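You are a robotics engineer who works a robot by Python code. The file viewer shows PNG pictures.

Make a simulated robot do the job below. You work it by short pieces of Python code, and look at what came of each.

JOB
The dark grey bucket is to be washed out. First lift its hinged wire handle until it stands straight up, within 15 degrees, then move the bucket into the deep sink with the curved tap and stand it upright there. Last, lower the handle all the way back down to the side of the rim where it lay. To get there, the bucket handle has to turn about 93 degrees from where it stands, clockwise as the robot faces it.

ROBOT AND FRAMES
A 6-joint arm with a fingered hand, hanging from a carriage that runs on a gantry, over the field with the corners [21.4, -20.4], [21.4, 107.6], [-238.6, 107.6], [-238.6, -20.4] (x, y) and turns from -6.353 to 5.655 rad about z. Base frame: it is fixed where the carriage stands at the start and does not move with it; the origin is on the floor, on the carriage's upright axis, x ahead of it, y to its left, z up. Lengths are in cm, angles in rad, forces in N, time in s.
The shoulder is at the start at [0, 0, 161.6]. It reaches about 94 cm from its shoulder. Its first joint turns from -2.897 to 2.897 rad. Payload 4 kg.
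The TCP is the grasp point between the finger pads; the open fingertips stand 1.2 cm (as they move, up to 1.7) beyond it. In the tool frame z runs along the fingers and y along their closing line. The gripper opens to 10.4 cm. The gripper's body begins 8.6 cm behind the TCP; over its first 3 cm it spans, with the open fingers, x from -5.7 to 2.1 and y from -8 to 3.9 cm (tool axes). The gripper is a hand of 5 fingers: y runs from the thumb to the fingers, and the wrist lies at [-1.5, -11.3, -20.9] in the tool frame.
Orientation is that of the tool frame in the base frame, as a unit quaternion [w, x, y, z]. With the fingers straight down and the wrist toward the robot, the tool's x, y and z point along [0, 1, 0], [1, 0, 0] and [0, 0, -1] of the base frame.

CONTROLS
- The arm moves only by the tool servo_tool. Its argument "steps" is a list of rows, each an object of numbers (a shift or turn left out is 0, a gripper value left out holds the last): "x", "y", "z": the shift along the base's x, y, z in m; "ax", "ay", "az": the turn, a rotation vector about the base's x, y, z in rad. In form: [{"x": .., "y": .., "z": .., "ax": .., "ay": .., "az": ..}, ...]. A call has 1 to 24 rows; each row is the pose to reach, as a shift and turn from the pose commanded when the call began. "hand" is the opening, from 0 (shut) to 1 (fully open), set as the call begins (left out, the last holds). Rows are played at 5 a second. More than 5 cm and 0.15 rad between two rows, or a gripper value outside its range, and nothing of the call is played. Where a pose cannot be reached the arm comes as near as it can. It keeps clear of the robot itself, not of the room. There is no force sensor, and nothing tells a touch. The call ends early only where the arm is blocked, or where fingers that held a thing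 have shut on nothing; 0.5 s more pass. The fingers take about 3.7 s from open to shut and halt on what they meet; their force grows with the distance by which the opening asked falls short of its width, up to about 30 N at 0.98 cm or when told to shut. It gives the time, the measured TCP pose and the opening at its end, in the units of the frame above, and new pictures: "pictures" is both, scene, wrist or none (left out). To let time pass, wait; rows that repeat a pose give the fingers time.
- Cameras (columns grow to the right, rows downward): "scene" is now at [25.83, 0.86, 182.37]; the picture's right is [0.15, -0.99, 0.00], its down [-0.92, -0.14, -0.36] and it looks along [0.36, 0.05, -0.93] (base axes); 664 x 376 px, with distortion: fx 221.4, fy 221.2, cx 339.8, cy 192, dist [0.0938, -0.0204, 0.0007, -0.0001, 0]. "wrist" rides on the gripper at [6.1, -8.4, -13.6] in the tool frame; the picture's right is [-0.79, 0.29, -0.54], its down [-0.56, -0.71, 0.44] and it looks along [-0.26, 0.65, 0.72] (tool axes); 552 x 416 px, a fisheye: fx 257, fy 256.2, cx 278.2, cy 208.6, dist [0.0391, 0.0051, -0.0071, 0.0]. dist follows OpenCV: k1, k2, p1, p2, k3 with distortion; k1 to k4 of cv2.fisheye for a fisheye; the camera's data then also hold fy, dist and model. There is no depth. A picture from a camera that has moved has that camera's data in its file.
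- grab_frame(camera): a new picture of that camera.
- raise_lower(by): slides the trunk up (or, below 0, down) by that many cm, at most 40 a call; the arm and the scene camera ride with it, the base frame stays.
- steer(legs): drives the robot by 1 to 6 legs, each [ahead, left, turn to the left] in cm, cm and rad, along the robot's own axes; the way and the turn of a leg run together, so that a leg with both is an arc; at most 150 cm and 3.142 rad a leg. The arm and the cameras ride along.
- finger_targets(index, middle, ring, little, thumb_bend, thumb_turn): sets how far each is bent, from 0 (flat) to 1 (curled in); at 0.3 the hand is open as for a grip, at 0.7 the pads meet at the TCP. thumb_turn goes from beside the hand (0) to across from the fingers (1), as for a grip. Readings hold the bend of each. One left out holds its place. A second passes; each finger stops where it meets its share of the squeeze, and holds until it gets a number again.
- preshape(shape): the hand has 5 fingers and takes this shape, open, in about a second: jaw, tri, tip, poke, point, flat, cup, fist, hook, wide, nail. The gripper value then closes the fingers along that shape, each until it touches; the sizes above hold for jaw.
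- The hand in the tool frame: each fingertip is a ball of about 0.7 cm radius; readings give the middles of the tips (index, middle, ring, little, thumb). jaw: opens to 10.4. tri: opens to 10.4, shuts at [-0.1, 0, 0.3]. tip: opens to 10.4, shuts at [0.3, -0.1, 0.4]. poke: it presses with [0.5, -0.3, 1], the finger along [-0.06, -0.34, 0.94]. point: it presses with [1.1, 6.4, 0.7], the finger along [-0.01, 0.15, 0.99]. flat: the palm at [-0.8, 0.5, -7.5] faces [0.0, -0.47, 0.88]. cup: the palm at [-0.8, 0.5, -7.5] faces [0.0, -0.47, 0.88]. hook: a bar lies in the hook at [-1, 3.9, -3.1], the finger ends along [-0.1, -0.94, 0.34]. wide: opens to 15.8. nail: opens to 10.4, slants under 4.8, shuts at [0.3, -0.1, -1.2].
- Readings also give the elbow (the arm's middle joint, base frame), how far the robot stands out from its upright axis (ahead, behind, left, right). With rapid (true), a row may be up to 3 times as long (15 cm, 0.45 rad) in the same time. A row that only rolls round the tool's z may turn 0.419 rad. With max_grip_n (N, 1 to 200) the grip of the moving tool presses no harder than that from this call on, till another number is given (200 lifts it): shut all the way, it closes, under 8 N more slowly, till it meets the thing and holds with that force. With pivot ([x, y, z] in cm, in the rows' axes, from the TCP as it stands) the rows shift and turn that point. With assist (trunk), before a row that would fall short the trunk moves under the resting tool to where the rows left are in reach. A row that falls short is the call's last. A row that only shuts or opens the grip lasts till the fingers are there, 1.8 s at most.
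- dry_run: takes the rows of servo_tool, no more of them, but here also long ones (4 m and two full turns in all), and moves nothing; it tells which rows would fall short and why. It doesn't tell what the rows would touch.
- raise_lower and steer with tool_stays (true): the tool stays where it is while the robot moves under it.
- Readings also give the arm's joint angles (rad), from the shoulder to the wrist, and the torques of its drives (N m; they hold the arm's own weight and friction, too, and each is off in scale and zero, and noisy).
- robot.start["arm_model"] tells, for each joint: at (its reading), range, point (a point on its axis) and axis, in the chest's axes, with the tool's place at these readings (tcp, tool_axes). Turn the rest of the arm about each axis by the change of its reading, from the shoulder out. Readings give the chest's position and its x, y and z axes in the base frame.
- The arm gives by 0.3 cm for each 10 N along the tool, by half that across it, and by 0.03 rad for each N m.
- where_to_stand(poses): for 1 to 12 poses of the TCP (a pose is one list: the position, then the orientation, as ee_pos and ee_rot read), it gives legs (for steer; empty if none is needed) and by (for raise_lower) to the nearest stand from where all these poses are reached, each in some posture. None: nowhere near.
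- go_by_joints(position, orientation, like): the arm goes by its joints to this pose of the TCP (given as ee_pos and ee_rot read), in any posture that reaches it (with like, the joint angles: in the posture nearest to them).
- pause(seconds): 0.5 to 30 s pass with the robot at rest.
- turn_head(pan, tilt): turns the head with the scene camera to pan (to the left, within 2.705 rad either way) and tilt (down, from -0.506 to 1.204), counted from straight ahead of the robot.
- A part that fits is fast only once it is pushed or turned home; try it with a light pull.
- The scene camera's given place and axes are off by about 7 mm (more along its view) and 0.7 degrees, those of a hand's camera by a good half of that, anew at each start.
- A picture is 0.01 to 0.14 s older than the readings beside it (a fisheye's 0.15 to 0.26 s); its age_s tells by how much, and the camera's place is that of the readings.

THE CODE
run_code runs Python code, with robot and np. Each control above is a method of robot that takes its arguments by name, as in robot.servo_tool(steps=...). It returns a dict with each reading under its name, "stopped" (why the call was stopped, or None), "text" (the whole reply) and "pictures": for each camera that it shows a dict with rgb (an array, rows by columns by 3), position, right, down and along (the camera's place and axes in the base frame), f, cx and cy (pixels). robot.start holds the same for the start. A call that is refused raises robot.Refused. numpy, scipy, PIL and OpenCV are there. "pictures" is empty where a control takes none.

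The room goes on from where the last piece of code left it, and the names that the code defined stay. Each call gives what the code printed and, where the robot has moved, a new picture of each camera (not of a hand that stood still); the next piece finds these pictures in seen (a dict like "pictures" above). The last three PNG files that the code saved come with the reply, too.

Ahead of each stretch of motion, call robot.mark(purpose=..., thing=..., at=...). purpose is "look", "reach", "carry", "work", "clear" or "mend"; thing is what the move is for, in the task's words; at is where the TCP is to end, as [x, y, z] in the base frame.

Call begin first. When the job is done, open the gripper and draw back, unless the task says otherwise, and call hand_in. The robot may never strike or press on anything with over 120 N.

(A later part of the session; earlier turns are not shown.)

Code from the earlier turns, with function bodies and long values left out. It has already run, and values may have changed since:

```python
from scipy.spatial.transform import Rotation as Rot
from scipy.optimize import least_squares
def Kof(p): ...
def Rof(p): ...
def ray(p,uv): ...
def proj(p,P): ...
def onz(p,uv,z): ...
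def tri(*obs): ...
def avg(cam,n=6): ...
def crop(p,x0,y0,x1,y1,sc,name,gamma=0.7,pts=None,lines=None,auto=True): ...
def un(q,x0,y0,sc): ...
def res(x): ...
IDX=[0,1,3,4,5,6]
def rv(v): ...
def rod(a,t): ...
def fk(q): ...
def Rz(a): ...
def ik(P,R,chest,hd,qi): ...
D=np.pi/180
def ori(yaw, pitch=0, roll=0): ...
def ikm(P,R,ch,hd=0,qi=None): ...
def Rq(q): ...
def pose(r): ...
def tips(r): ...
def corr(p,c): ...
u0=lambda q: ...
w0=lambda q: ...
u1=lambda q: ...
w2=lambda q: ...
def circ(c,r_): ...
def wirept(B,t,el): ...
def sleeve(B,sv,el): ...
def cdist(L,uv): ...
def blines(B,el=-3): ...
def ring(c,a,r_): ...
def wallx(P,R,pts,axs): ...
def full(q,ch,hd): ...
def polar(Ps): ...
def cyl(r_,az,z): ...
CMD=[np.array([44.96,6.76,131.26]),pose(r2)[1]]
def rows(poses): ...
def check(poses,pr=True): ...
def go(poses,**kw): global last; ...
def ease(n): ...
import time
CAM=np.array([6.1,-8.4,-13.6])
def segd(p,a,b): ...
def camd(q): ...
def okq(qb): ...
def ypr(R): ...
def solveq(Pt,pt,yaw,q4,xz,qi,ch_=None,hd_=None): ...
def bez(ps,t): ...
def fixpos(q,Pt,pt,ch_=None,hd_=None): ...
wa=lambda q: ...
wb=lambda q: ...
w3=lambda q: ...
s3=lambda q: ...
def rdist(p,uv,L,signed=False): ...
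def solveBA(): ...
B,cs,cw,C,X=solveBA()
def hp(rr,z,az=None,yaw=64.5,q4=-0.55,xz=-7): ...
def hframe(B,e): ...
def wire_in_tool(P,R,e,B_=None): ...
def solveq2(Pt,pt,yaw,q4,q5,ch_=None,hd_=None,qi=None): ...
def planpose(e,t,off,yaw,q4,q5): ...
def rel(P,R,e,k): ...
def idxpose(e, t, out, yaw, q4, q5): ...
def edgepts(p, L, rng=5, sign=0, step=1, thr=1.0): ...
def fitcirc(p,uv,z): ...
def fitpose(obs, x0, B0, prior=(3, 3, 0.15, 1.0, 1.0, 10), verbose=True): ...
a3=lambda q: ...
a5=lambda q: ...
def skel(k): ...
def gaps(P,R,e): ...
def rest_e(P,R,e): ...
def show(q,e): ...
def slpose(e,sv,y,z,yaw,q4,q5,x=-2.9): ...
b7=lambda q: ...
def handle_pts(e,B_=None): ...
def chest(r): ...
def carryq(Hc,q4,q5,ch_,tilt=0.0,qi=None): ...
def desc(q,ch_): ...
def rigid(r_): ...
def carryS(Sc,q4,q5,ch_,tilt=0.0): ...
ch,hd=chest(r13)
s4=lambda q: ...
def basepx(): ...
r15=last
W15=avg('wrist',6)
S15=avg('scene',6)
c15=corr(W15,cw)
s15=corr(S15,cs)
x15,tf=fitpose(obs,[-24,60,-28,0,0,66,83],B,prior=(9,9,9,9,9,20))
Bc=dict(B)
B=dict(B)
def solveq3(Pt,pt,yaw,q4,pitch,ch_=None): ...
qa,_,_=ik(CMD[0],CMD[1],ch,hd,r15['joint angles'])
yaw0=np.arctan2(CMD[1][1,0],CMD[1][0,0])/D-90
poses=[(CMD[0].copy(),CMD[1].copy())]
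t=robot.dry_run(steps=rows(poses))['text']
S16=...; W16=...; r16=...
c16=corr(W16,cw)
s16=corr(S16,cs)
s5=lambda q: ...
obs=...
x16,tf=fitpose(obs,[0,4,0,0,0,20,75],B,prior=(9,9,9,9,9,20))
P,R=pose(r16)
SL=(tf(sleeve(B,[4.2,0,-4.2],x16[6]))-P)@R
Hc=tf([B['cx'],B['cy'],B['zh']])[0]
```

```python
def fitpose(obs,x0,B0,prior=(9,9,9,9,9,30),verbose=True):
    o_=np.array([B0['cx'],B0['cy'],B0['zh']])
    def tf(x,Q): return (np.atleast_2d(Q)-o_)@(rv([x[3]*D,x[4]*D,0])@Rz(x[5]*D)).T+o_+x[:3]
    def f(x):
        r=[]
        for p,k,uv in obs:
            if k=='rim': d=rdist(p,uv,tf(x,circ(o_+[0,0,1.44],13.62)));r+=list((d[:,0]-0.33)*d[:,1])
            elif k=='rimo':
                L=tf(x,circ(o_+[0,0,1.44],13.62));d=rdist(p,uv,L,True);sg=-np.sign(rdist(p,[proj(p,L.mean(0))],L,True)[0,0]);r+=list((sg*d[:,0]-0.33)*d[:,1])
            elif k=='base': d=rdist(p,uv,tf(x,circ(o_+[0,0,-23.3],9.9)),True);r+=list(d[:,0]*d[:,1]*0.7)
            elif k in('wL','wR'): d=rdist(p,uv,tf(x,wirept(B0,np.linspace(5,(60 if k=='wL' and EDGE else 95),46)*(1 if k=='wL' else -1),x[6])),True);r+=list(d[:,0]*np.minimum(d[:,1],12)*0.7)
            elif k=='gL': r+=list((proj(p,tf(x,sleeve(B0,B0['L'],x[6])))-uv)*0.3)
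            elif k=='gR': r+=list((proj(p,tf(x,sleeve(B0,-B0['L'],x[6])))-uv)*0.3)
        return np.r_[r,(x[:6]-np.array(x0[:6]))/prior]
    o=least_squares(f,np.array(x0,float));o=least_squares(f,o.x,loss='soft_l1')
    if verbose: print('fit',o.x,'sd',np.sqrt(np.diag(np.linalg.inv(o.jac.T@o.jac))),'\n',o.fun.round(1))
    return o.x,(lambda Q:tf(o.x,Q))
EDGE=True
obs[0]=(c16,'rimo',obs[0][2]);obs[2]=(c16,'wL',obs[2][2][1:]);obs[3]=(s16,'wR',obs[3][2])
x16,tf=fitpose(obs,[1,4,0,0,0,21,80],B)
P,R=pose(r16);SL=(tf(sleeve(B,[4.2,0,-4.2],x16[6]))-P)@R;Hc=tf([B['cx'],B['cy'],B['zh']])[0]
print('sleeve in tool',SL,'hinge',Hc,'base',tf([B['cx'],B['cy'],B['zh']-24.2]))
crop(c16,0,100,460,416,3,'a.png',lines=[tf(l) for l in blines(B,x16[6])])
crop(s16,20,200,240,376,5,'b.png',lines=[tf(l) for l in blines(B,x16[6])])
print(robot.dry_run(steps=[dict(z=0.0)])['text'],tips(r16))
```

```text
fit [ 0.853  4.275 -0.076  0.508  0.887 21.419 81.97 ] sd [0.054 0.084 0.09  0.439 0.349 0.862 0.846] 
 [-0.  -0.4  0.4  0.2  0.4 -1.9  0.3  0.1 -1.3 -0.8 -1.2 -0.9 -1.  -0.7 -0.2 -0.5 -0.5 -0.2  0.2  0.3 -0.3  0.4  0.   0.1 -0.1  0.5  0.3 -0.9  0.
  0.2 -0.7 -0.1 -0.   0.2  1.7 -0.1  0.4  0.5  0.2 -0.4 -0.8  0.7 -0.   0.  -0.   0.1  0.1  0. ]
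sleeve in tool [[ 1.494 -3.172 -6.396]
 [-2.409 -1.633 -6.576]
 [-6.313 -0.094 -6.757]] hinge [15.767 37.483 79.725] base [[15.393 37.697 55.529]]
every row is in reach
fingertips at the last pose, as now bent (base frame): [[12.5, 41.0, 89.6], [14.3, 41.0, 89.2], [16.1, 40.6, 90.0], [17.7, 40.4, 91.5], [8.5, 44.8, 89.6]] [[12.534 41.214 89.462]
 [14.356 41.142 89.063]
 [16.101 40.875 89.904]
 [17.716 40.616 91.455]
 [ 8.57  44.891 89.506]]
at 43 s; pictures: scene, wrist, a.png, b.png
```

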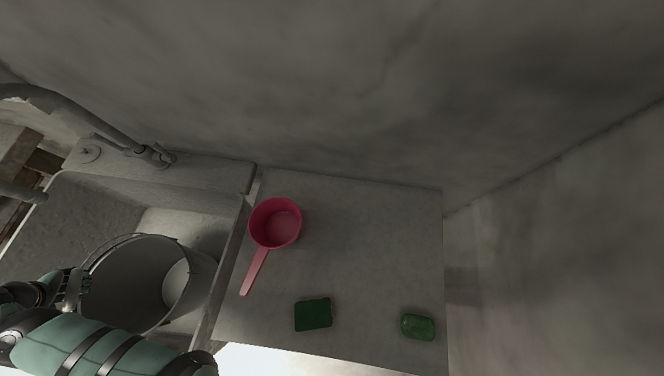

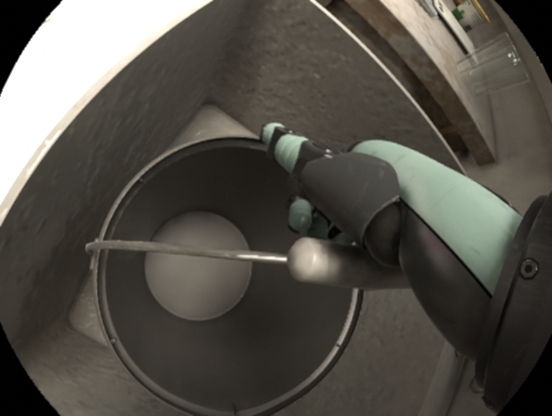

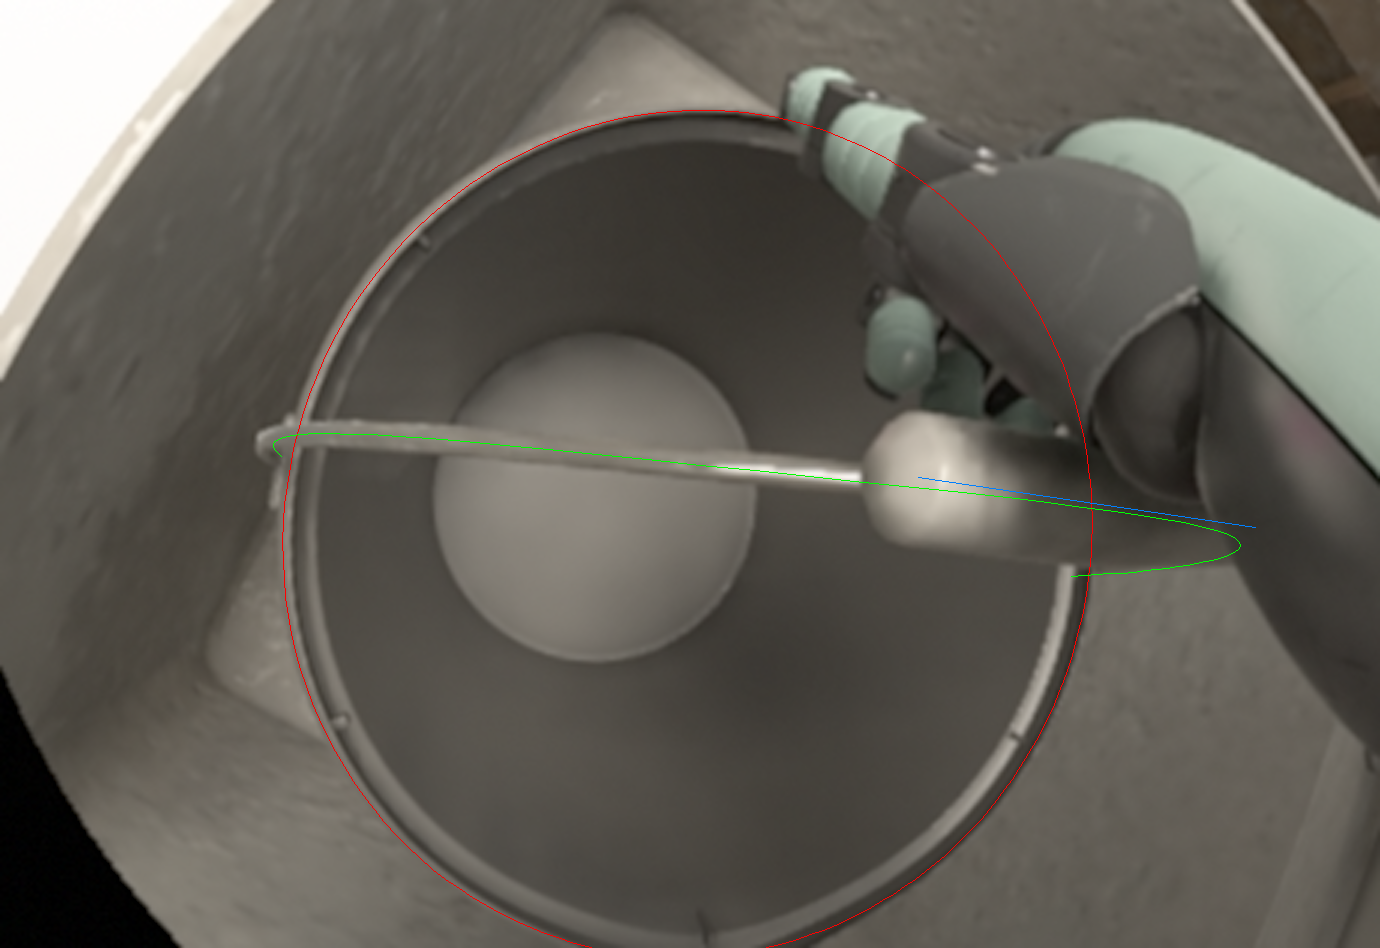

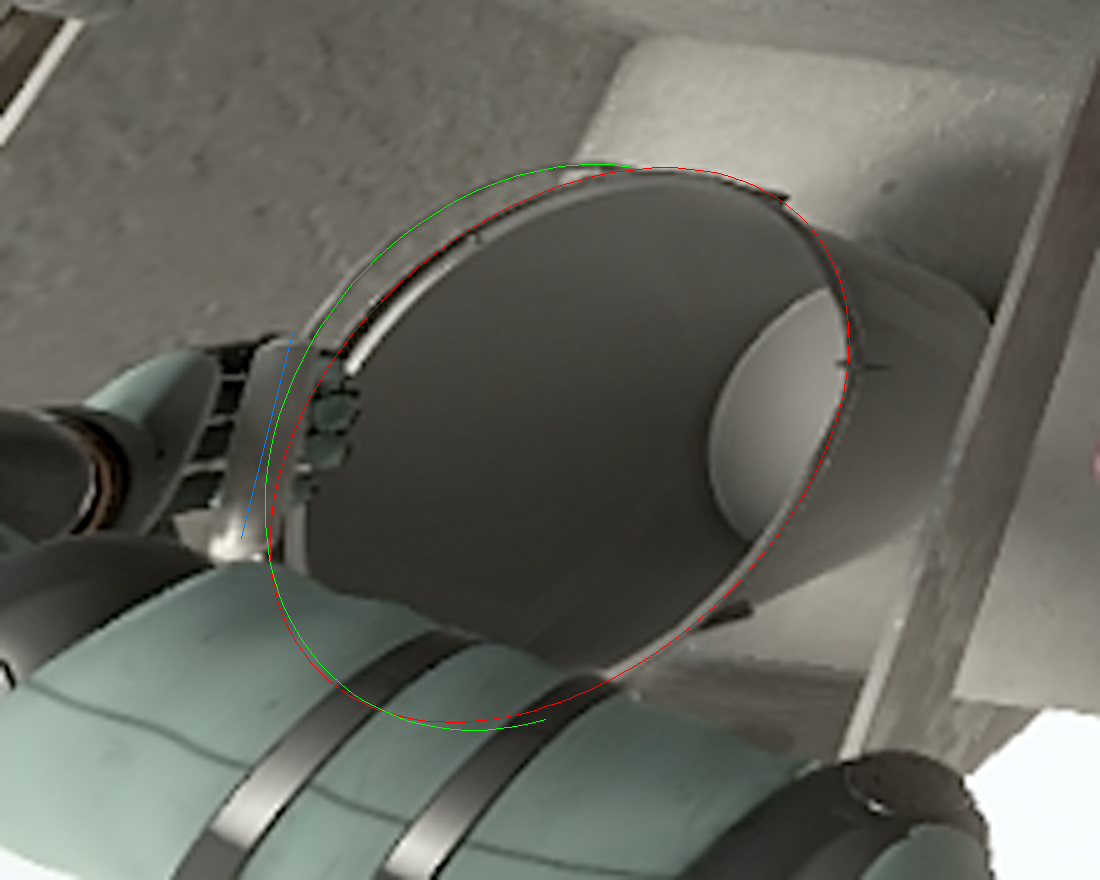

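```python
B['cx'],B['cy'],B['zh']=Hc;B['zr']=Hc[2]+1.5;B['yaw']+=x16[5];ch,hd=chest(r16)
HT=np.array([[0.87,3.33,-1.62],[-0.98,3.7,-1.13],[-2.92,3.05,-1.63],[-4.83,2.1,-2.98],[4.96,4.79,-4.23]])
qa,_,_=ik(CMD[0],CMD[1],ch,hd,r16['joint angles'])
qb=solveq3(sleeve(B,-2.6,70),np.array([-4.83,1.2,-4.7]),B['yaw']+2,0.05,24)
poses=[]
for t in ease(7):
    q=qa+(qb-qa)*t;P,R,_,_=full(q,ch,hd);P=P+[0,0,0.4*np.sin(np.pi*t)];q=fixpos(q,P,np.zeros(3));P,R,_,_=full(q,ch,hd);poses.append((P,R))
    print(q[IDX],ypr(R).round(1),np.array(camd(q)).round(1),P,((sleeve(B,[4.2,-4.2],82)-P)@R).round(1).tolist())
t=robot.dry_run(steps=rows(poses))['text'];print(t,r16['stands out'])
```

```text
[-1.319  0.617  1.332  0.047 -1.623 -0.305] [87.9 18.8 -4.8] [10.4  9.1] [13.335 38.492 87.865] [[1.7, -2.6, -6.2], [-6.2, 0.3, -6.5]]
[-1.322  0.622  1.335  0.047 -1.631 -0.362] [90.8 19.  -5.9] [10.1  8.8] [13.392 38.517 88.226] [[1.7, -2.4, -5.9], [-6.4, 0.1, -6.0]]
[-1.325  0.63   1.334  0.048 -1.642 -0.432] [94.4 19.6 -7.1] [9.7 8.3] [13.467 38.561 88.607] [[1.7, -2.2, -5.6], [-6.5, -0.3, -5.3]]
[-1.329  0.641  1.324  0.049 -1.653 -0.508] [98.3 20.5 -8.2] [9.3 7.8] [13.551 38.625 88.899] [[1.7, -2.1, -5.4], [-6.5, -0.7, -4.8]]
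[-1.332  0.655  1.306  0.049 -1.663 -0.578] [102.   21.8  -9. ] [8.9 7.4] [13.632 38.701 89.064] [[1.8, -2.1, -5.3], [-6.5, -1.1, -4.4]]
[-1.335  0.668  1.286  0.05  -1.671 -0.635] [105.1  23.   -9.4] [8.6 7. ] [13.698 38.775 89.144] [[1.8, -2.1, -5.2], [-6.5, -1.6, -4.1]]
[-1.336  0.676  1.273  0.05  -1.676 -0.67 ] [107.   23.7  -9.6] [8.4 6.8] [13.737 38.824 89.182] [[1.9, -2.1, -5.2], [-6.4, -1.8, -3.9]]
every row is in reach
fingertips at the last pose, as now bent (base frame): [[11.9, 40.9, 90.8], [13.6, 41.6, 90.6], [15.2, 42.0, 91.6], [16.6, 42.5, 93.2], [6.8, 42.8, 90.2]] [30.2, 9.4, 66.2, 9.4]
at 43 s; pictures: scene, wrist
```

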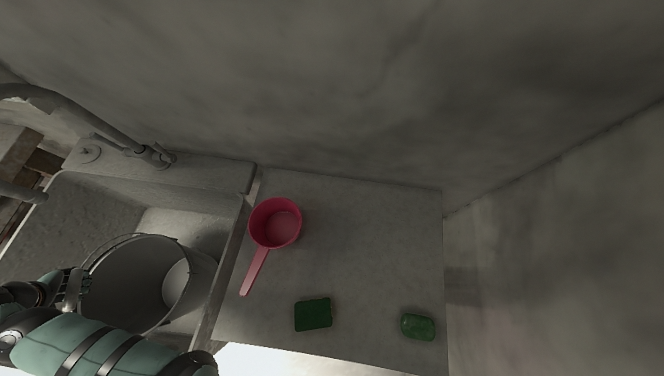

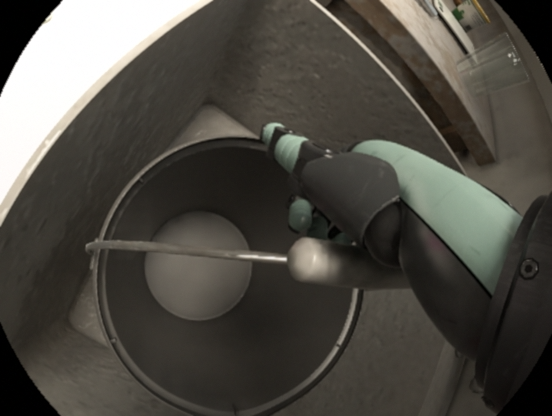

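```python
robot.mark(purpose="mend",thing="bucket handle",at=[float(v) for v in poses[-1][0]])
r17=go(poses,hand=1.0)
time.sleep(2.5)
W17=avg('wrist',6);S17=avg('scene',6)
L_=blines(B,82)+[sleeve(B,[4.2,-4.2],70)]
crop(corr(W17,cw),0,100,460,416,3,'a.png',lines=L_,pts=tips(r17))
crop(corr(S17,cs),20,200,240,376,5,'b.png',lines=L_,pts=tips(r17))
```

```text
stopped None err [ 0.093  0.136 -0.012] [-0.002 -0.003  0.008] 
 q [-1.337, 0.679, 0.0, 1.265, 0.042, -1.672, -0.668] tq [-0.11, 23.24, 0.2, 8.27, 0.13, 0.39, 0.09] 
 grip 3.99 [0.59, 0.53, 0.58, 0.67, 0.74, 0.14] [[0.96, 3.33, -1.73], [-0.99, 3.74, -1.01], [-2.9, 3.11, -1.59], [-4.79, 2.07, -2.99], [4.89, 4.83, -4.1]] chest [-1.63, -19.86, 131.37]
at 45 s; pictures: scene, wrist, a.png, b.png
```

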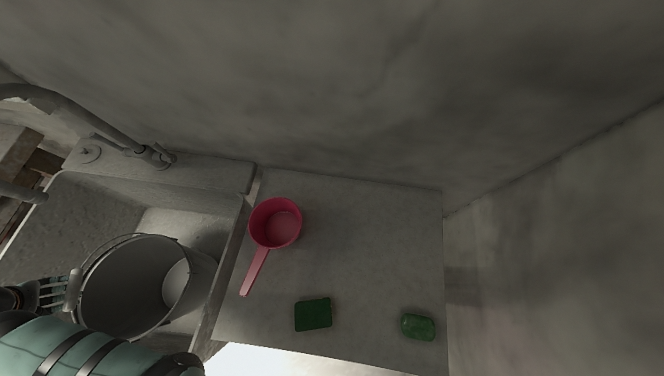

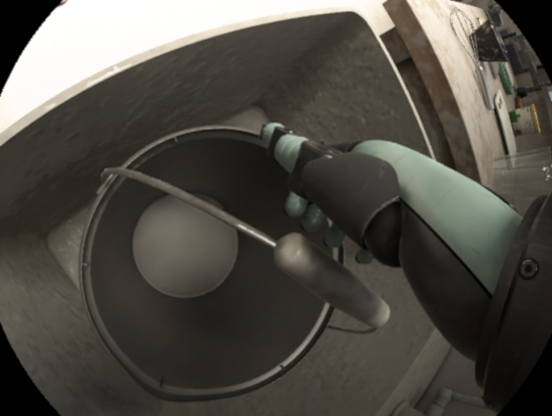

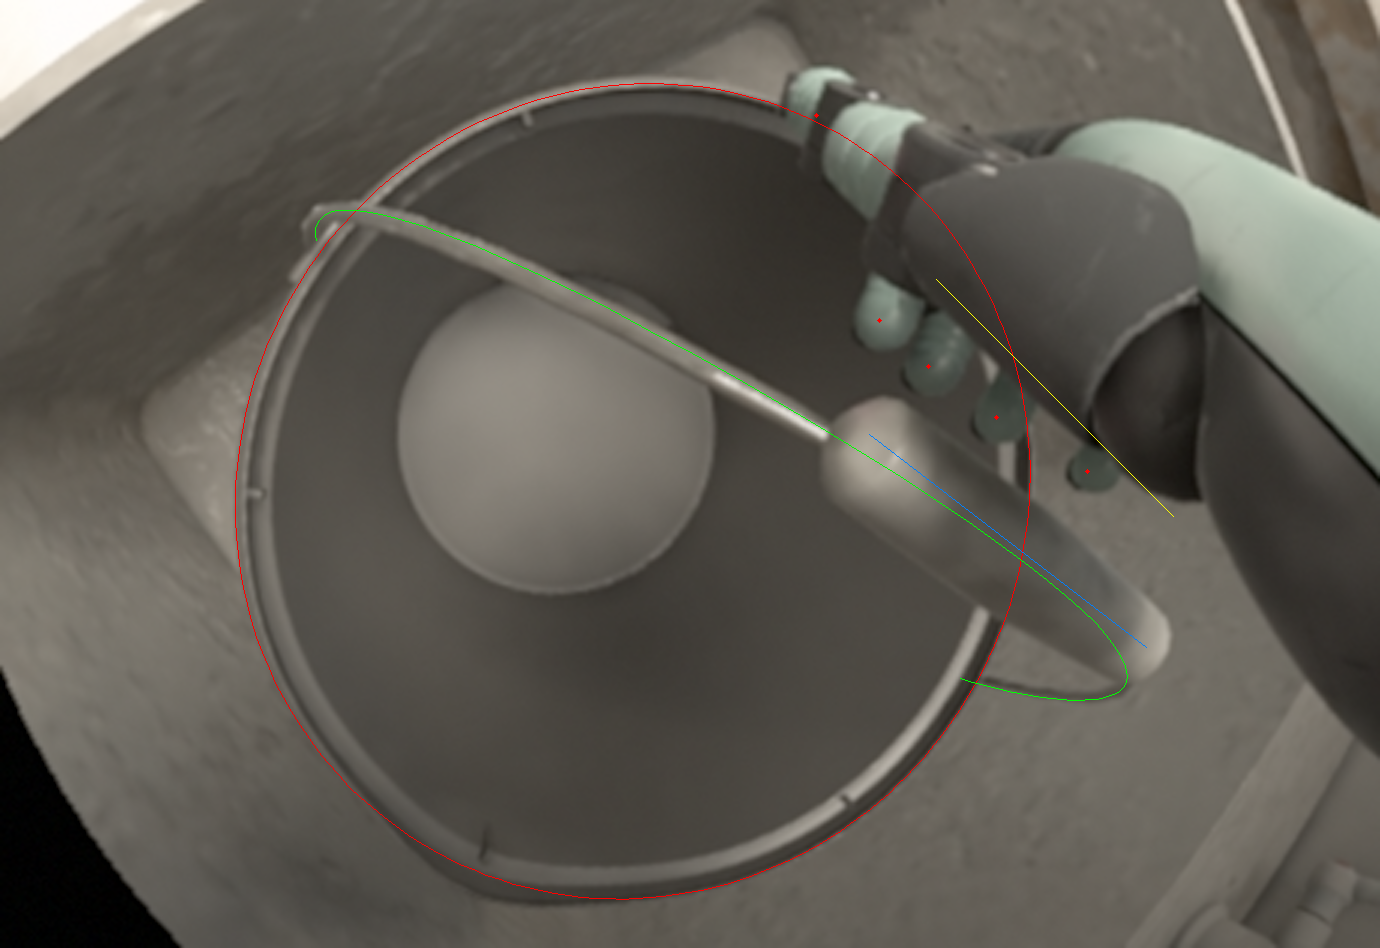

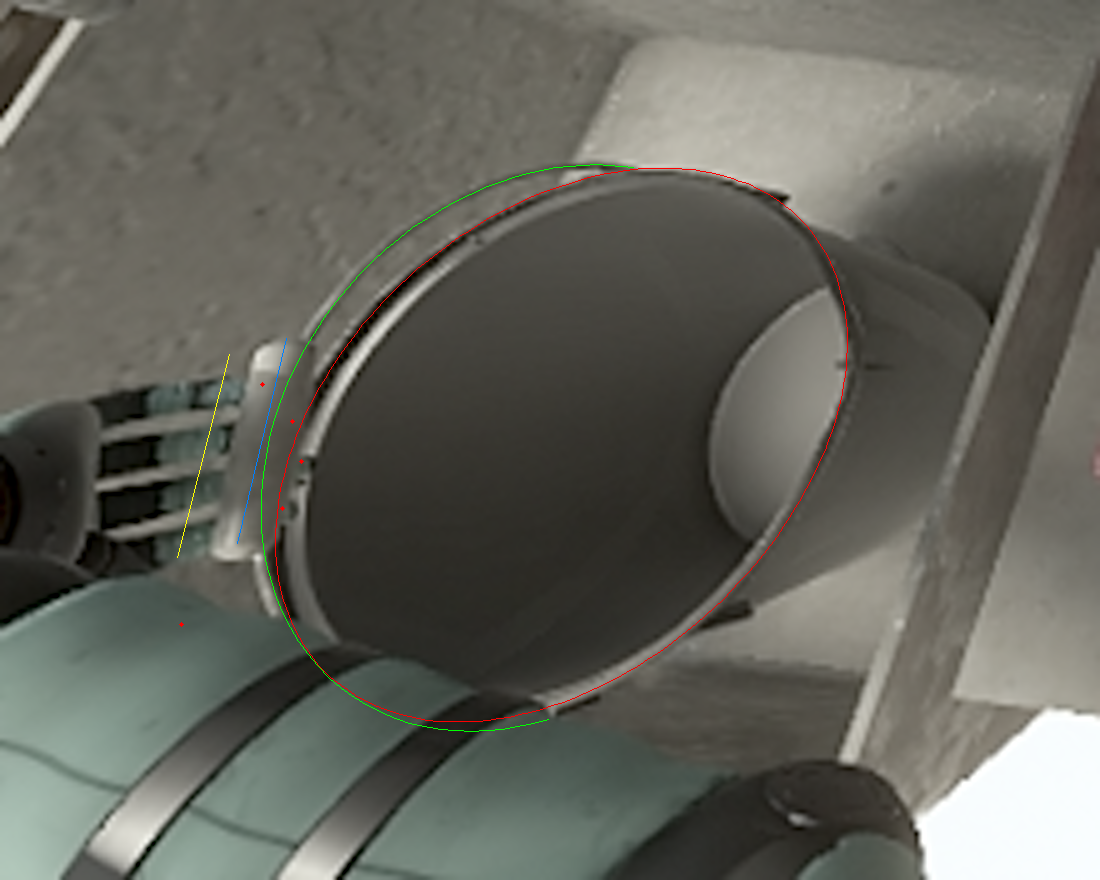

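```python
ch,hd=chest(r17);qa,_,_=ik(CMD[0],CMD[1],ch,hd,r17['joint angles'])
top=sleeve(B,0.6,82)+[0,0,3.8]
qb=solveq3(top,np.zeros(3),101,0.2,14);Pb,Rb,_,_=full(qb,ch,hd);print(qb[IDX],ypr(Rb))
chn=np.array([10,-7,ch[2]]);q=qb
for t in np.linspace(0,1,6):
    q,e,pts=ik(Pb,Rb,ch+(chn-ch)*t,hd,q);print(q[IDX],round(e,2),np.array(camd(q)).round(1),pts[2])
for e,pit,off in((82,15,0),(60,22,0),(45,26,0),(20,30,1),(-3,30,2.5)):
    u=hframe(B,0)[1][:,0];q=solveq3(sleeve(B,0.5,e)+u*off,np.zeros(3),107,0.2,pit,chn);P,R,pts,_=full(q,chn,hd);print(e,q[IDX],ypr(R),np.array(camd(q)).round(1),pts[2],P+R@CAM)
poses=[]
for t in ease(7):
    q=qa+(qb-qa)*t;P=bez([CMD[0],CMD[0]+[-.4,1.2,5],Pb],t);Rl=CMD[1]@rv(Rot.from_matrix(CMD[1].T@Rb).as_rotvec()*t)
    q=solveq3(P,np.zeros(3),111+(101-111)*t,q[4],24-10*t);P,R,_,_=full(q,ch,hd);poses.append((P,R))
    print(q[IDX],ypr(R).round(1),P,['%.1f'%g[0] for g in gaps(P,R,82)])
print(robot.dry_run(steps=rows(poses))['text'])
```

```text
[-1.32   0.696  1.517  0.2   -1.792 -0.663] [98.849 13.837 -8.923]
[-1.32   0.696  1.517  0.2   -1.792 -0.663] 0.0 [7.7 6.2] [  5.155   6.246 104.92 ]
[-1.34   0.623  1.657  0.126 -1.856 -0.57 ] 0.0 [7.8 6.4] [  6.495   6.999 103.02 ]
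[-1.366  0.556  1.783  0.074 -1.913 -0.495] 0.0 [7.8 6.6] [  7.792   7.814 101.423]
[-1.397  0.494  1.899  0.031 -1.966 -0.427] 0.0 [7.9 6.8] [  9.087   8.653 100.054]
[-1.432  0.436  2.005 -0.007 -2.007 -0.36 ] 0.21 [8.1 7.1] [10.403  9.503 98.875]
[-1.474  0.381  2.105 -0.042 -2.007 -0.291] 1.63 [8.5 7.5] [11.758 10.372 97.869]
82 [-1.467  0.34   2.028  0.2   -1.992 -0.586] [105.81   14.954  -4.603] [6.9 5.8] [11.72   8.972 97.177] [  9.017  32.758 109.222]
60 [-1.51   0.495  1.713  0.2   -1.964 -0.539] [106.607  21.997  -1.049] [7.3 6.2] [ 11.364  14.11  100.07 ] [  7.588  39.908 108.236]
45 [-1.536  0.578  1.49   0.2   -1.892 -0.52 ] [106.998  26.     -0.004] [7.8 6.6] [ 10.914  16.652 101.926] [  6.522  43.952 106.131]
20 [-1.578  0.702  1.094  0.2   -1.677 -0.492] [106.503  29.996  -0.993] [9.2 7.8] [  9.912  20.126 105.077] [  4.525  49.161 100.689]
-3 [-1.609  0.781  0.766  0.2   -1.408 -0.466] [104.805  29.927  -4.394] [10.9  9.5] [  8.986  22.108 107.31 ] [ 2.983 51.172 94.486]
[-1.338  0.678  1.296  0.062 -1.687 -0.668] [106.3  22.8  -9.7] [13.68  39.016 90.035] ['3.4', '3.6', '3.3', '1.9']
[-1.339  0.682  1.33   0.084 -1.703 -0.664] [105.1  21.4  -9.8] [13.638 39.269 91.421] ['3.2', '3.5', '2.6', '1.6']
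[-1.339  0.687  1.373  0.11  -1.724 -0.662] [103.6  19.7  -9.8] [13.675 39.472 93.084] ['2.6', '2.8', '2.1', '1.9']
[-1.336  0.691  1.418  0.139 -1.745 -0.66 ] [102.1  17.8  -9.6] [13.824 39.551 94.788] ['2.5', '2.6', '2.2', '2.8']
[-1.331  0.694  1.461  0.166 -1.766 -0.661] [100.7  16.1  -9.4] [14.068 39.497 96.328] ['3.0', '2.9', '2.9', '3.9']
[-1.325  0.695  1.496  0.187 -1.782 -0.662] [99.5 14.7 -9.1] [14.337 39.363 97.527] ['3.6', '3.4', '3.6', '4.8']
[-1.32   0.696  1.517  0.2   -1.792 -0.663] [98.8 13.8 -8.9] [14.53  39.244 98.231] ['4.0', '3.8', '4.1', '5.4']
every row is in reach
fingertips at the last pose, as now bent (base frame): [[12.9, 42.7, 98.9], [14.8, 43.3, 98.4], [16.6, 43.2, 99.4], [18.3, 42.9, 101.3], [8.3, 44.0, 100.2]]
at 45 s; pictures: scene, wrist
```

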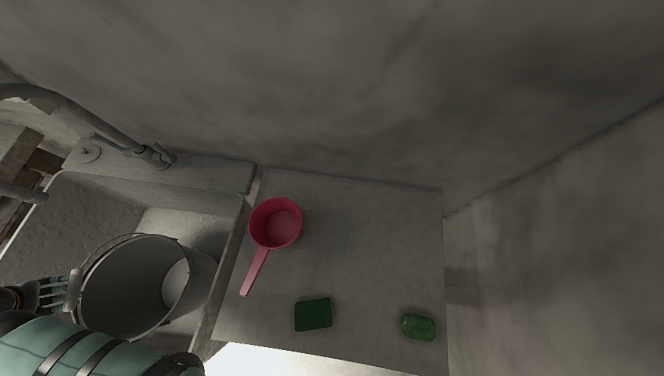

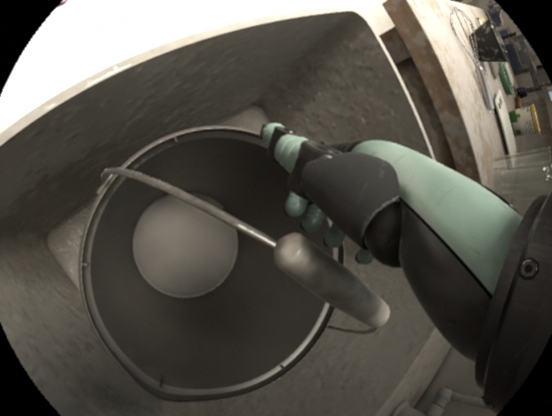

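```python
top=sleeve(B,0.6,82)+[0,0,4.0]
qb=solveq3(top,np.zeros(3),100,0.25,8);Pb,Rb,_,_=full(qb,ch,hd)
chn=np.array([10,-8,ch[2]]);q=qb;ok=True
for t in np.linspace(0,1,5):
    q,e,pts=ik(Pb,Rb,ch+(chn-ch)*t,hd,q);print(q[IDX],round(e,2),np.array(camd(q)).round(1),pts[2]);ok&=e<0.05 and camd(q)[0]>7.4
poses=[]
for t in ease(7):
    P=bez([CMD[0],CMD[0]+[-.4,1.2,5],Pb],t)
    q=solveq3(P,np.zeros(3),111+(100-111)*t,0.05+0.2*t,24-16*t);P,R,_,_=full(q,ch,hd);poses.append((P,R));ok&=min(g[0] for g in gaps(P,R,82))>1
t=robot.dry_run(steps=rows(poses))['text'];print(t,ok)
if ok and t.startswith('every'):
    robot.mark(purpose="reach",thing="bucket handle",at=[float(v) for v in sleeve(B,0.6,82)])
    go(poses)
    r=robot.steer(legs=[[11.5,12,0]],tool_stays=True);last=r;print(r['text'])
    if not r['stopped']:
        r=robot.preshape(shape='jaw');last=r;time.sleep(1);print(r['fingertips'],r['ee_pos'],CMD[0])
    ch,hd=chest(r)
    W18=avg('wrist',6);S18=avg('scene',6)
    crop(corr(W18,cw),0,100,460,416,3,'a.png',lines=blines(B,82),pts=tips(r))
    print(robot.dry_run(steps=[dict(z=0.0)])['text'])
```

```text
[-1.329  0.628  1.627  0.25  -1.718 -0.71 ] 0.0 [7.9 6.4] [  4.477   4.506 103.153]
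[-1.351  0.544  1.78   0.116 -1.785 -0.557] 0.01 [8.2 6.9] [  6.302   5.214 101.152]
[-1.384  0.47   1.916  0.029 -1.844 -0.444] 0.0 [8.5 7.2] [ 8.04   6.065 99.55 ]
[-1.425  0.401  2.039 -0.042 -1.899 -0.34 ] 0.0 [8.8 7.6] [ 9.783  6.967 98.228]
[-1.476  0.337  2.151 -0.106 -1.95  -0.238] 0.0 [9.1 8. ] [11.578  7.906 97.14 ]
every row is in reach
fingertips at the last pose, as now bent (base frame): [[12.8, 42.6, 99.4], [14.8, 43.3, 99.1], [16.6, 43.1, 100.1], [18.2, 42.5, 102.0], [8.2, 43.7, 100.7]] True
stopped None err [ 0.09   0.166 -0.021] [ 0.    -0.004  0.005] 
 q [-1.332, 0.628, 0.0, 1.62, 0.251, -1.712, -0.716] tq [-0.29, 22.33, 0.66, 7.83, -0.16, 0.64, 0.1] 
 grip 3.99 [0.59, 0.53, 0.58, 0.67, 0.74, 0.14] [[0.96, 3.33, -1.73], [-0.99, 3.74, -1.01], [-2.9, 3.11, -1.59], [-4.79, 2.07, -2.99], [4.89, 4.83, -4.1]] chest [-1.63, -19.87, 131.37]
clock: 50.8
ee_pos: [14.64, 39.42, 98.39]
ee_rot: [0.109, -0.081, 0.989, -0.061]
grip_width: 3.99
shape: hook
bend: [0.59, 0.53, 0.58, 0.67, 0.74, 0.14]
fingertips: [[0.96, 3.33, -1.73], [-0.99, 3.74, -1.01], [-2.9, 3.11, -1.59], [-4.79, 2.07, -2.99], [4.89, 4.83, -4.1]]
joint angles: [-1.477, 0.337, 0.0, 2.145, -0.11, -1.946, -0.241]
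joint torques: [-0.39, 14.99, 0.27, 7.2, 0.11, 0.84, 0.15]
elbow: [11.48, 8.06, 97.31]
trunk travel left (down, up): [-26.5, 33.3]
robot x, y, heading: [9.86, -7.98, -0.004]
stands out: [30.2, 9.4, 55.7, 9.4]
chest position: [9.97, -7.91, 131.47]
chest axes: [[1.0, -0.0069, -0.0001], [0.0069, 1.0, -0.0001], [0.0001, 0.0001, 1.0]]
head pan, tilt: [0.148, 1.201]
[[1.09, 5.78, 0.31], [-0.96, 5.74, 0.4], [-3.07, 5.74, 0.04], [-5.49, 5.49, -1.79], [0.76, -5.62, 0.28]] [14.66, 39.45, 98.4] [14.53  39.244 98.431]
every row is in reach
fingertips at the last pose, as now bent (base frame): [[12.8, 44.8, 97.0], [14.8, 45.2, 97.3], [16.8, 45.6, 98.1], [18.7, 45.7, 100.5], [14.9, 33.5, 98.8]]
at 52 s; pictures: scene, wrist, a.png
```

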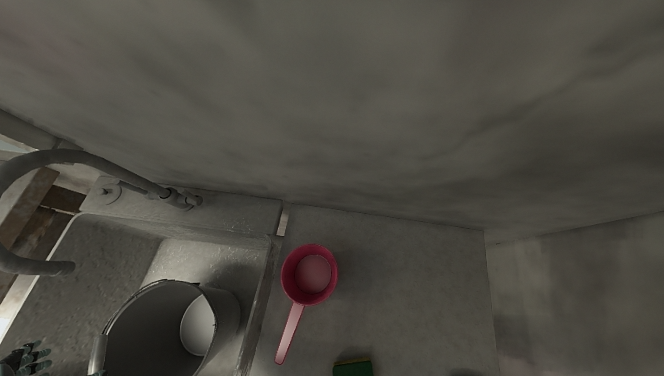

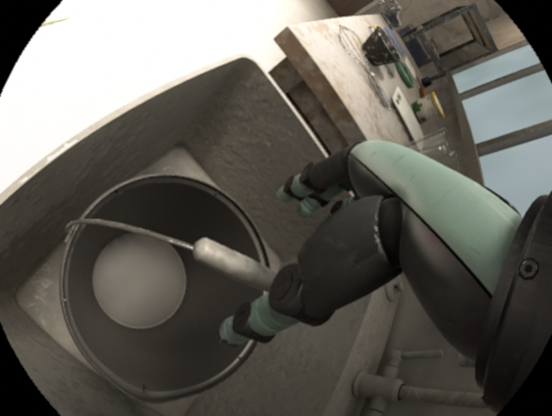

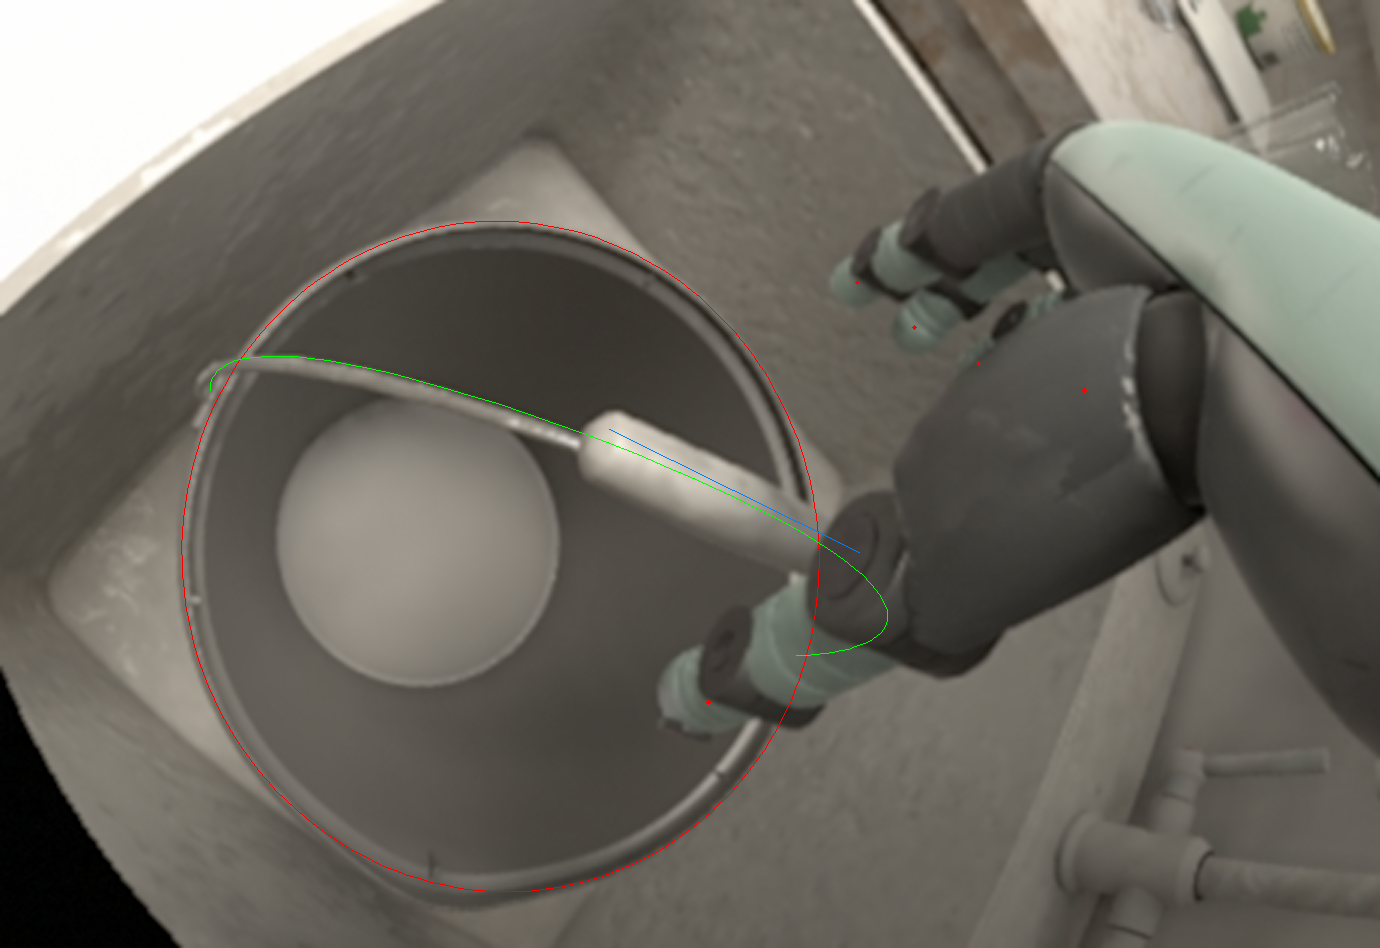

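```python
CMD[:]=[(CMD[0]+pose(last)[0])/2,CMD[1]]
qa,_,_=ik(CMD[0],CMD[1],ch,hd,last['joint angles'])
poses=[];Pg=sleeve(B,0.8,82.5)
for t in ease(11):
    q=solveq3(CMD[0]+(Pg-CMD[0])*t,np.array([0,0,-0.1])*t,100+5*t,qa[4]+(0.1-qa[4])*t,8+5*t);poses.append(full(q,ch,hd)[:2])
for t in ease(13):
    e=82.5-42.5*t;q=solveq3(sleeve(B,0.8,e),np.array([0,-0.6*min(1,4*t),-0.1]),105+3*t,0.1+0.1*t,13+17*t);poses.append(full(q,ch,hd)[:2]);print(round(e),q[IDX],ypr(poses[-1][1]).round(1),np.array(camd(q)).round(1))
t=robot.dry_run(steps=rows(poses))['text'];print(t)
if t.startswith('every'):
    r=go(poses[:11],hand=0.34)
    if not r['stopped']:
        robot.mark(purpose="work",thing="bucket handle",at=[10.3,53,80.3])
        r19=go(poses[11:])
        time.sleep(1.5)
        W19=avg('wrist',6);S19=avg('scene',6)
        crop(corr(W19,cw),0,100,460,416,3,'a.png',lines=blines(B,40),pts=tips(r19))
        crop(corr(S19,cs),20,250,260,376,5,'b.png',lines=blines(B,40),pts=tips(r19))
```

```text
81 [-1.484  0.333  2.019  0.104 -1.932 -0.471] [103.5  13.5  -7. ] [7.9 6.7]
78 [-1.49   0.357  1.978  0.11  -1.935 -0.47 ] [103.7  14.5  -6.4] [7.9 6.7]
75 [-1.497  0.387  1.925  0.117 -1.936 -0.47 ] [104.   15.8  -5.6] [7.9 6.7]
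72 [-1.505  0.42   1.861  0.125 -1.935 -0.471] [104.3  17.3  -4.8] [7.9 6.7]
68 [-1.512  0.453  1.796  0.135 -1.934 -0.475] [104.8  18.9  -3.9] [7.8 6.7]
63 [-1.519  0.487  1.725  0.145 -1.93  -0.479] [105.3  20.6  -3. ] [7.8 6.7]
59 [-1.526  0.52   1.65   0.155 -1.922 -0.485] [105.8  22.4  -2.1] [7.8 6.7]
55 [-1.533  0.552  1.574  0.165 -1.911 -0.492] [106.4  24.1  -1.4] [7.9 6.7]
51 [-1.54   0.583  1.499  0.175 -1.897 -0.5  ] [106.9  25.7  -0.7] [7.9 6.7]
47 [-1.546  0.611  1.429  0.183 -1.881 -0.507] [107.5  27.1  -0.1] [7.9 6.7]
44 [-1.551  0.634  1.367  0.19  -1.866 -0.514] [107.9  28.4   0.4] [8.  6.7]
42 [-1.554  0.653  1.316  0.196 -1.853 -0.52 ] [108.2  29.4   0.7] [8.  6.7]
40 [-1.557  0.666  1.283  0.2   -1.843 -0.524] [108.5  30.    0.9] [8.1 6.8]
every row is in reach
fingertips at the last pose, as now bent (base frame): [[8.6, 52.6, 85.6], [10.6, 53.3, 85.5], [12.5, 54.1, 85.7], [14.7, 55.4, 87.6], [12.3, 43.3, 91.6]]
stopped None err [ 0.04  -0.069 -0.102] [-0.004 -0.004  0.001] 
 q [-1.48, 0.316, 0.0, 2.044, 0.086, -1.929, -0.461] tq [-0.39, 14.87, 0.31, 7.1, 0.06, 0.62, 0.08] 
 grip 3.57 [0.56, 0.57, 0.56, 0.56, 0.56, 1.0] [[0.82, 2.51, 0.41], [-1.02, 2.53, 0.38], [-2.81, 2.47, 0.01], [-4.88, 2.64, -1.22], [0.05, -2.61, 0.36]] chest [9.98, -7.9, 131.47]
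stopped None err [-0.024  0.02  -0.074] [0.001 0.003 0.006] 
 q [-1.557, 0.668, 0.0, 1.279, 0.208, -1.843, -0.539] tq [-0.25, 21.58, 0.12, 8.51, -0.1, 0.07, 0.11] 
 grip 3.58 [0.56, 0.56, 0.56, 0.56, 0.56, 1.0] [[0.82, 2.51, 0.41], [-1.02, 2.53, 0.38], [-2.81, 2.47, 0.01], [-4.88, 2.64, -1.22], [0.05, -2.61, 0.36]] chest [9.98, -7.87, 131.47]
at 58 s; pictures: scene, wrist, a.png, b.png
```

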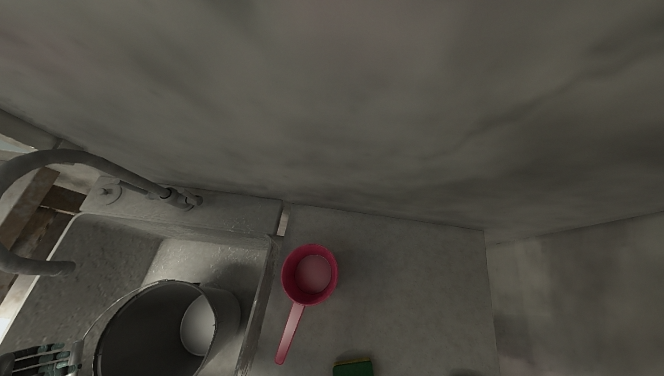

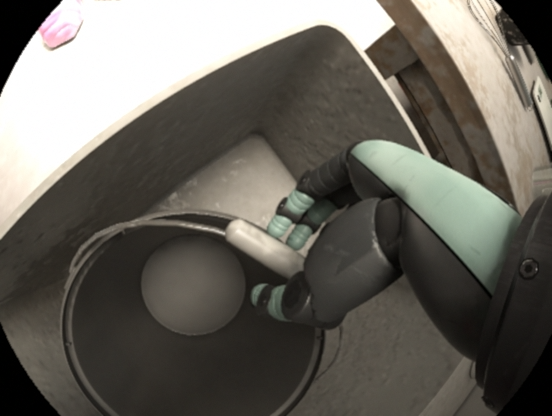

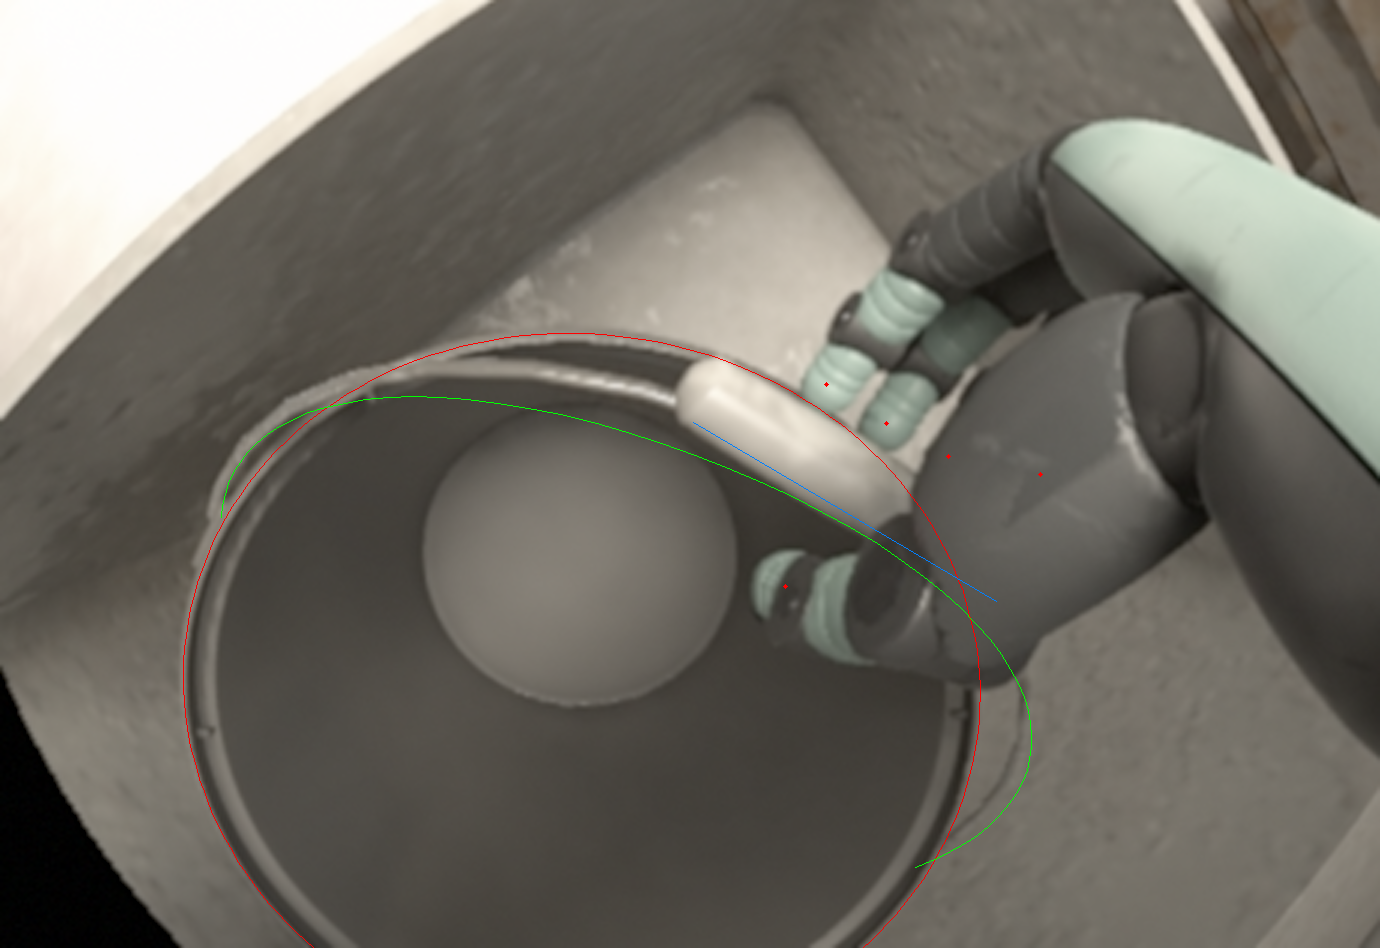

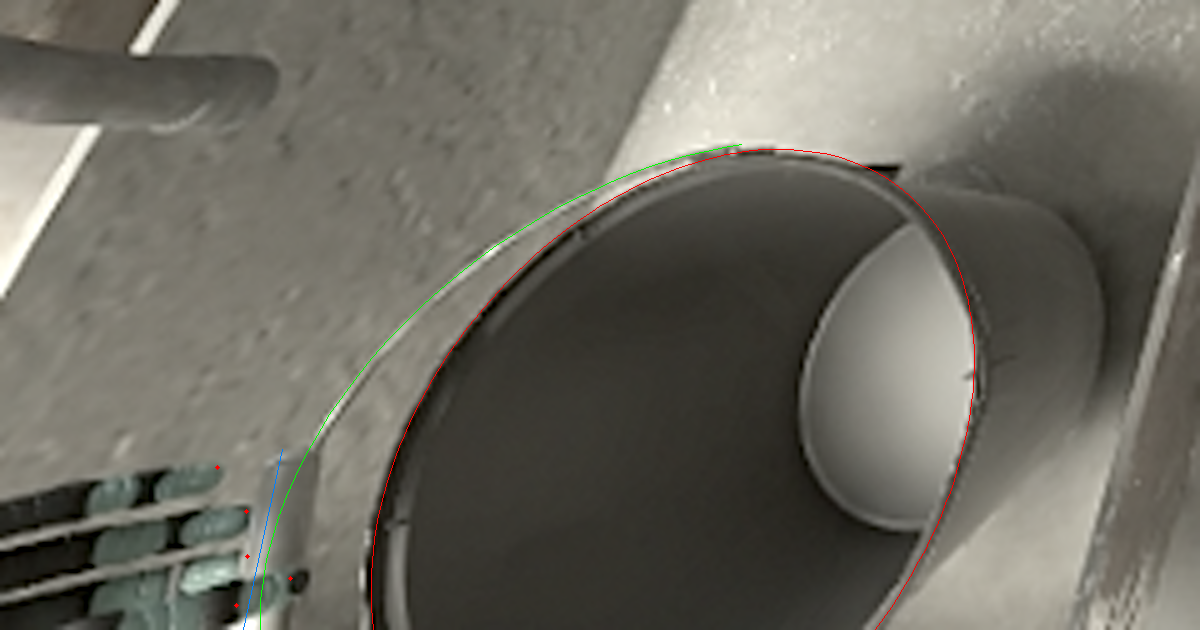

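```python
c19=corr(W19,cw);s19=corr(S19,cs);s6=lambda q:un(q,20,250,5);EDGE=False
obs=[(c19,'rimo',a3([(570,334),(660,343),(184,660),(205,790),(280,915),(978,720),(945,840),(890,915)])),
(c19,'base',a3([(423,560),(470,665),(580,708),(690,665),(738,560),(462,457)])),
(c19,'wL',a3([(245,445),(320,388),(450,364),(560,378),(665,400)])),(c19,'wR',a3([(1022,720),(1005,780),(965,826)])),(s19,'wR',s6([(325,420),(400,332),(490,252),(600,193)])),
(s19,'gR',s6((293,460))),(c19,'gL',a3((712,395))),
(s19,'rim',s6([(365,560),(420,400),(520,272),(988,380),(940,230),(950,510)])),(s19,'base',s6([(800,410),(830,305),(895,235),(830,495)]))]
x19,tf=fitpose(obs,[0,0,0,0,0,0,33],B,prior=(3,3,.3,.5,.5,10))
P,R=pose(r19);SL=(tf(sleeve(B,[4.2,0,-4.2],x19[6]))-P)@R;Hc=tf([B['cx'],B['cy'],B['zh']])[0]
print('sleeve in tool',SL,'hinge',Hc)
B2=dict(B);B2['cx'],B2['cy'],B2['zh']=Hc;B2['yaw']+=x19[5];B2['zr']=Hc[2]+1.5
o,F=hframe(B2,x19[6]);print('tips in handle frame',(tips(r19)-o)@F)
crop(c19,205,190,345,320,7,'a.png',gamma=0.8,pts=tips(r19),lines=[tf(sleeve(B,[4.2,-4.2],x19[6]))])
```

```text
fit [-0.077 -0.047 -0.121  0.147  0.262 -0.538 33.646] sd [0.078 0.076 0.092 0.36  0.355 0.994 0.968] 
 [-0.7 -0.4 -0.7 -0.8 -0.2  0.7  0.9 -0.2 -0.9 -0.8  0.   0.4 -0.3 -0.8 -1.3 -1.4 -0.8  0.5  0.  -0.2 -0.1 -0.7  0.5  0.2  0.2 -0.3  0.  -0.9 -0.2
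 -1.3  0.5  0.2 -0.1  1.4 -0.2  0.5  0.1 -0.1 -0.2  0.2 -0.  -0.  -0.4  0.3  0.5 -0.1]
sleeve in tool [[ 3.317  0.87   0.621]
 [-0.882  0.844  0.571]
 [-5.082  0.819  0.52 ]] hinge [15.69  37.436 79.604]
tips in handle frame [[15.752  1.684 -1.339]
 [15.77  -0.157 -1.369]
 [16.057 -1.952 -1.175]
 [17.213 -4.039 -0.808]
 [13.51   0.872  3.257]]
at 58 s; pictures: a.png
```

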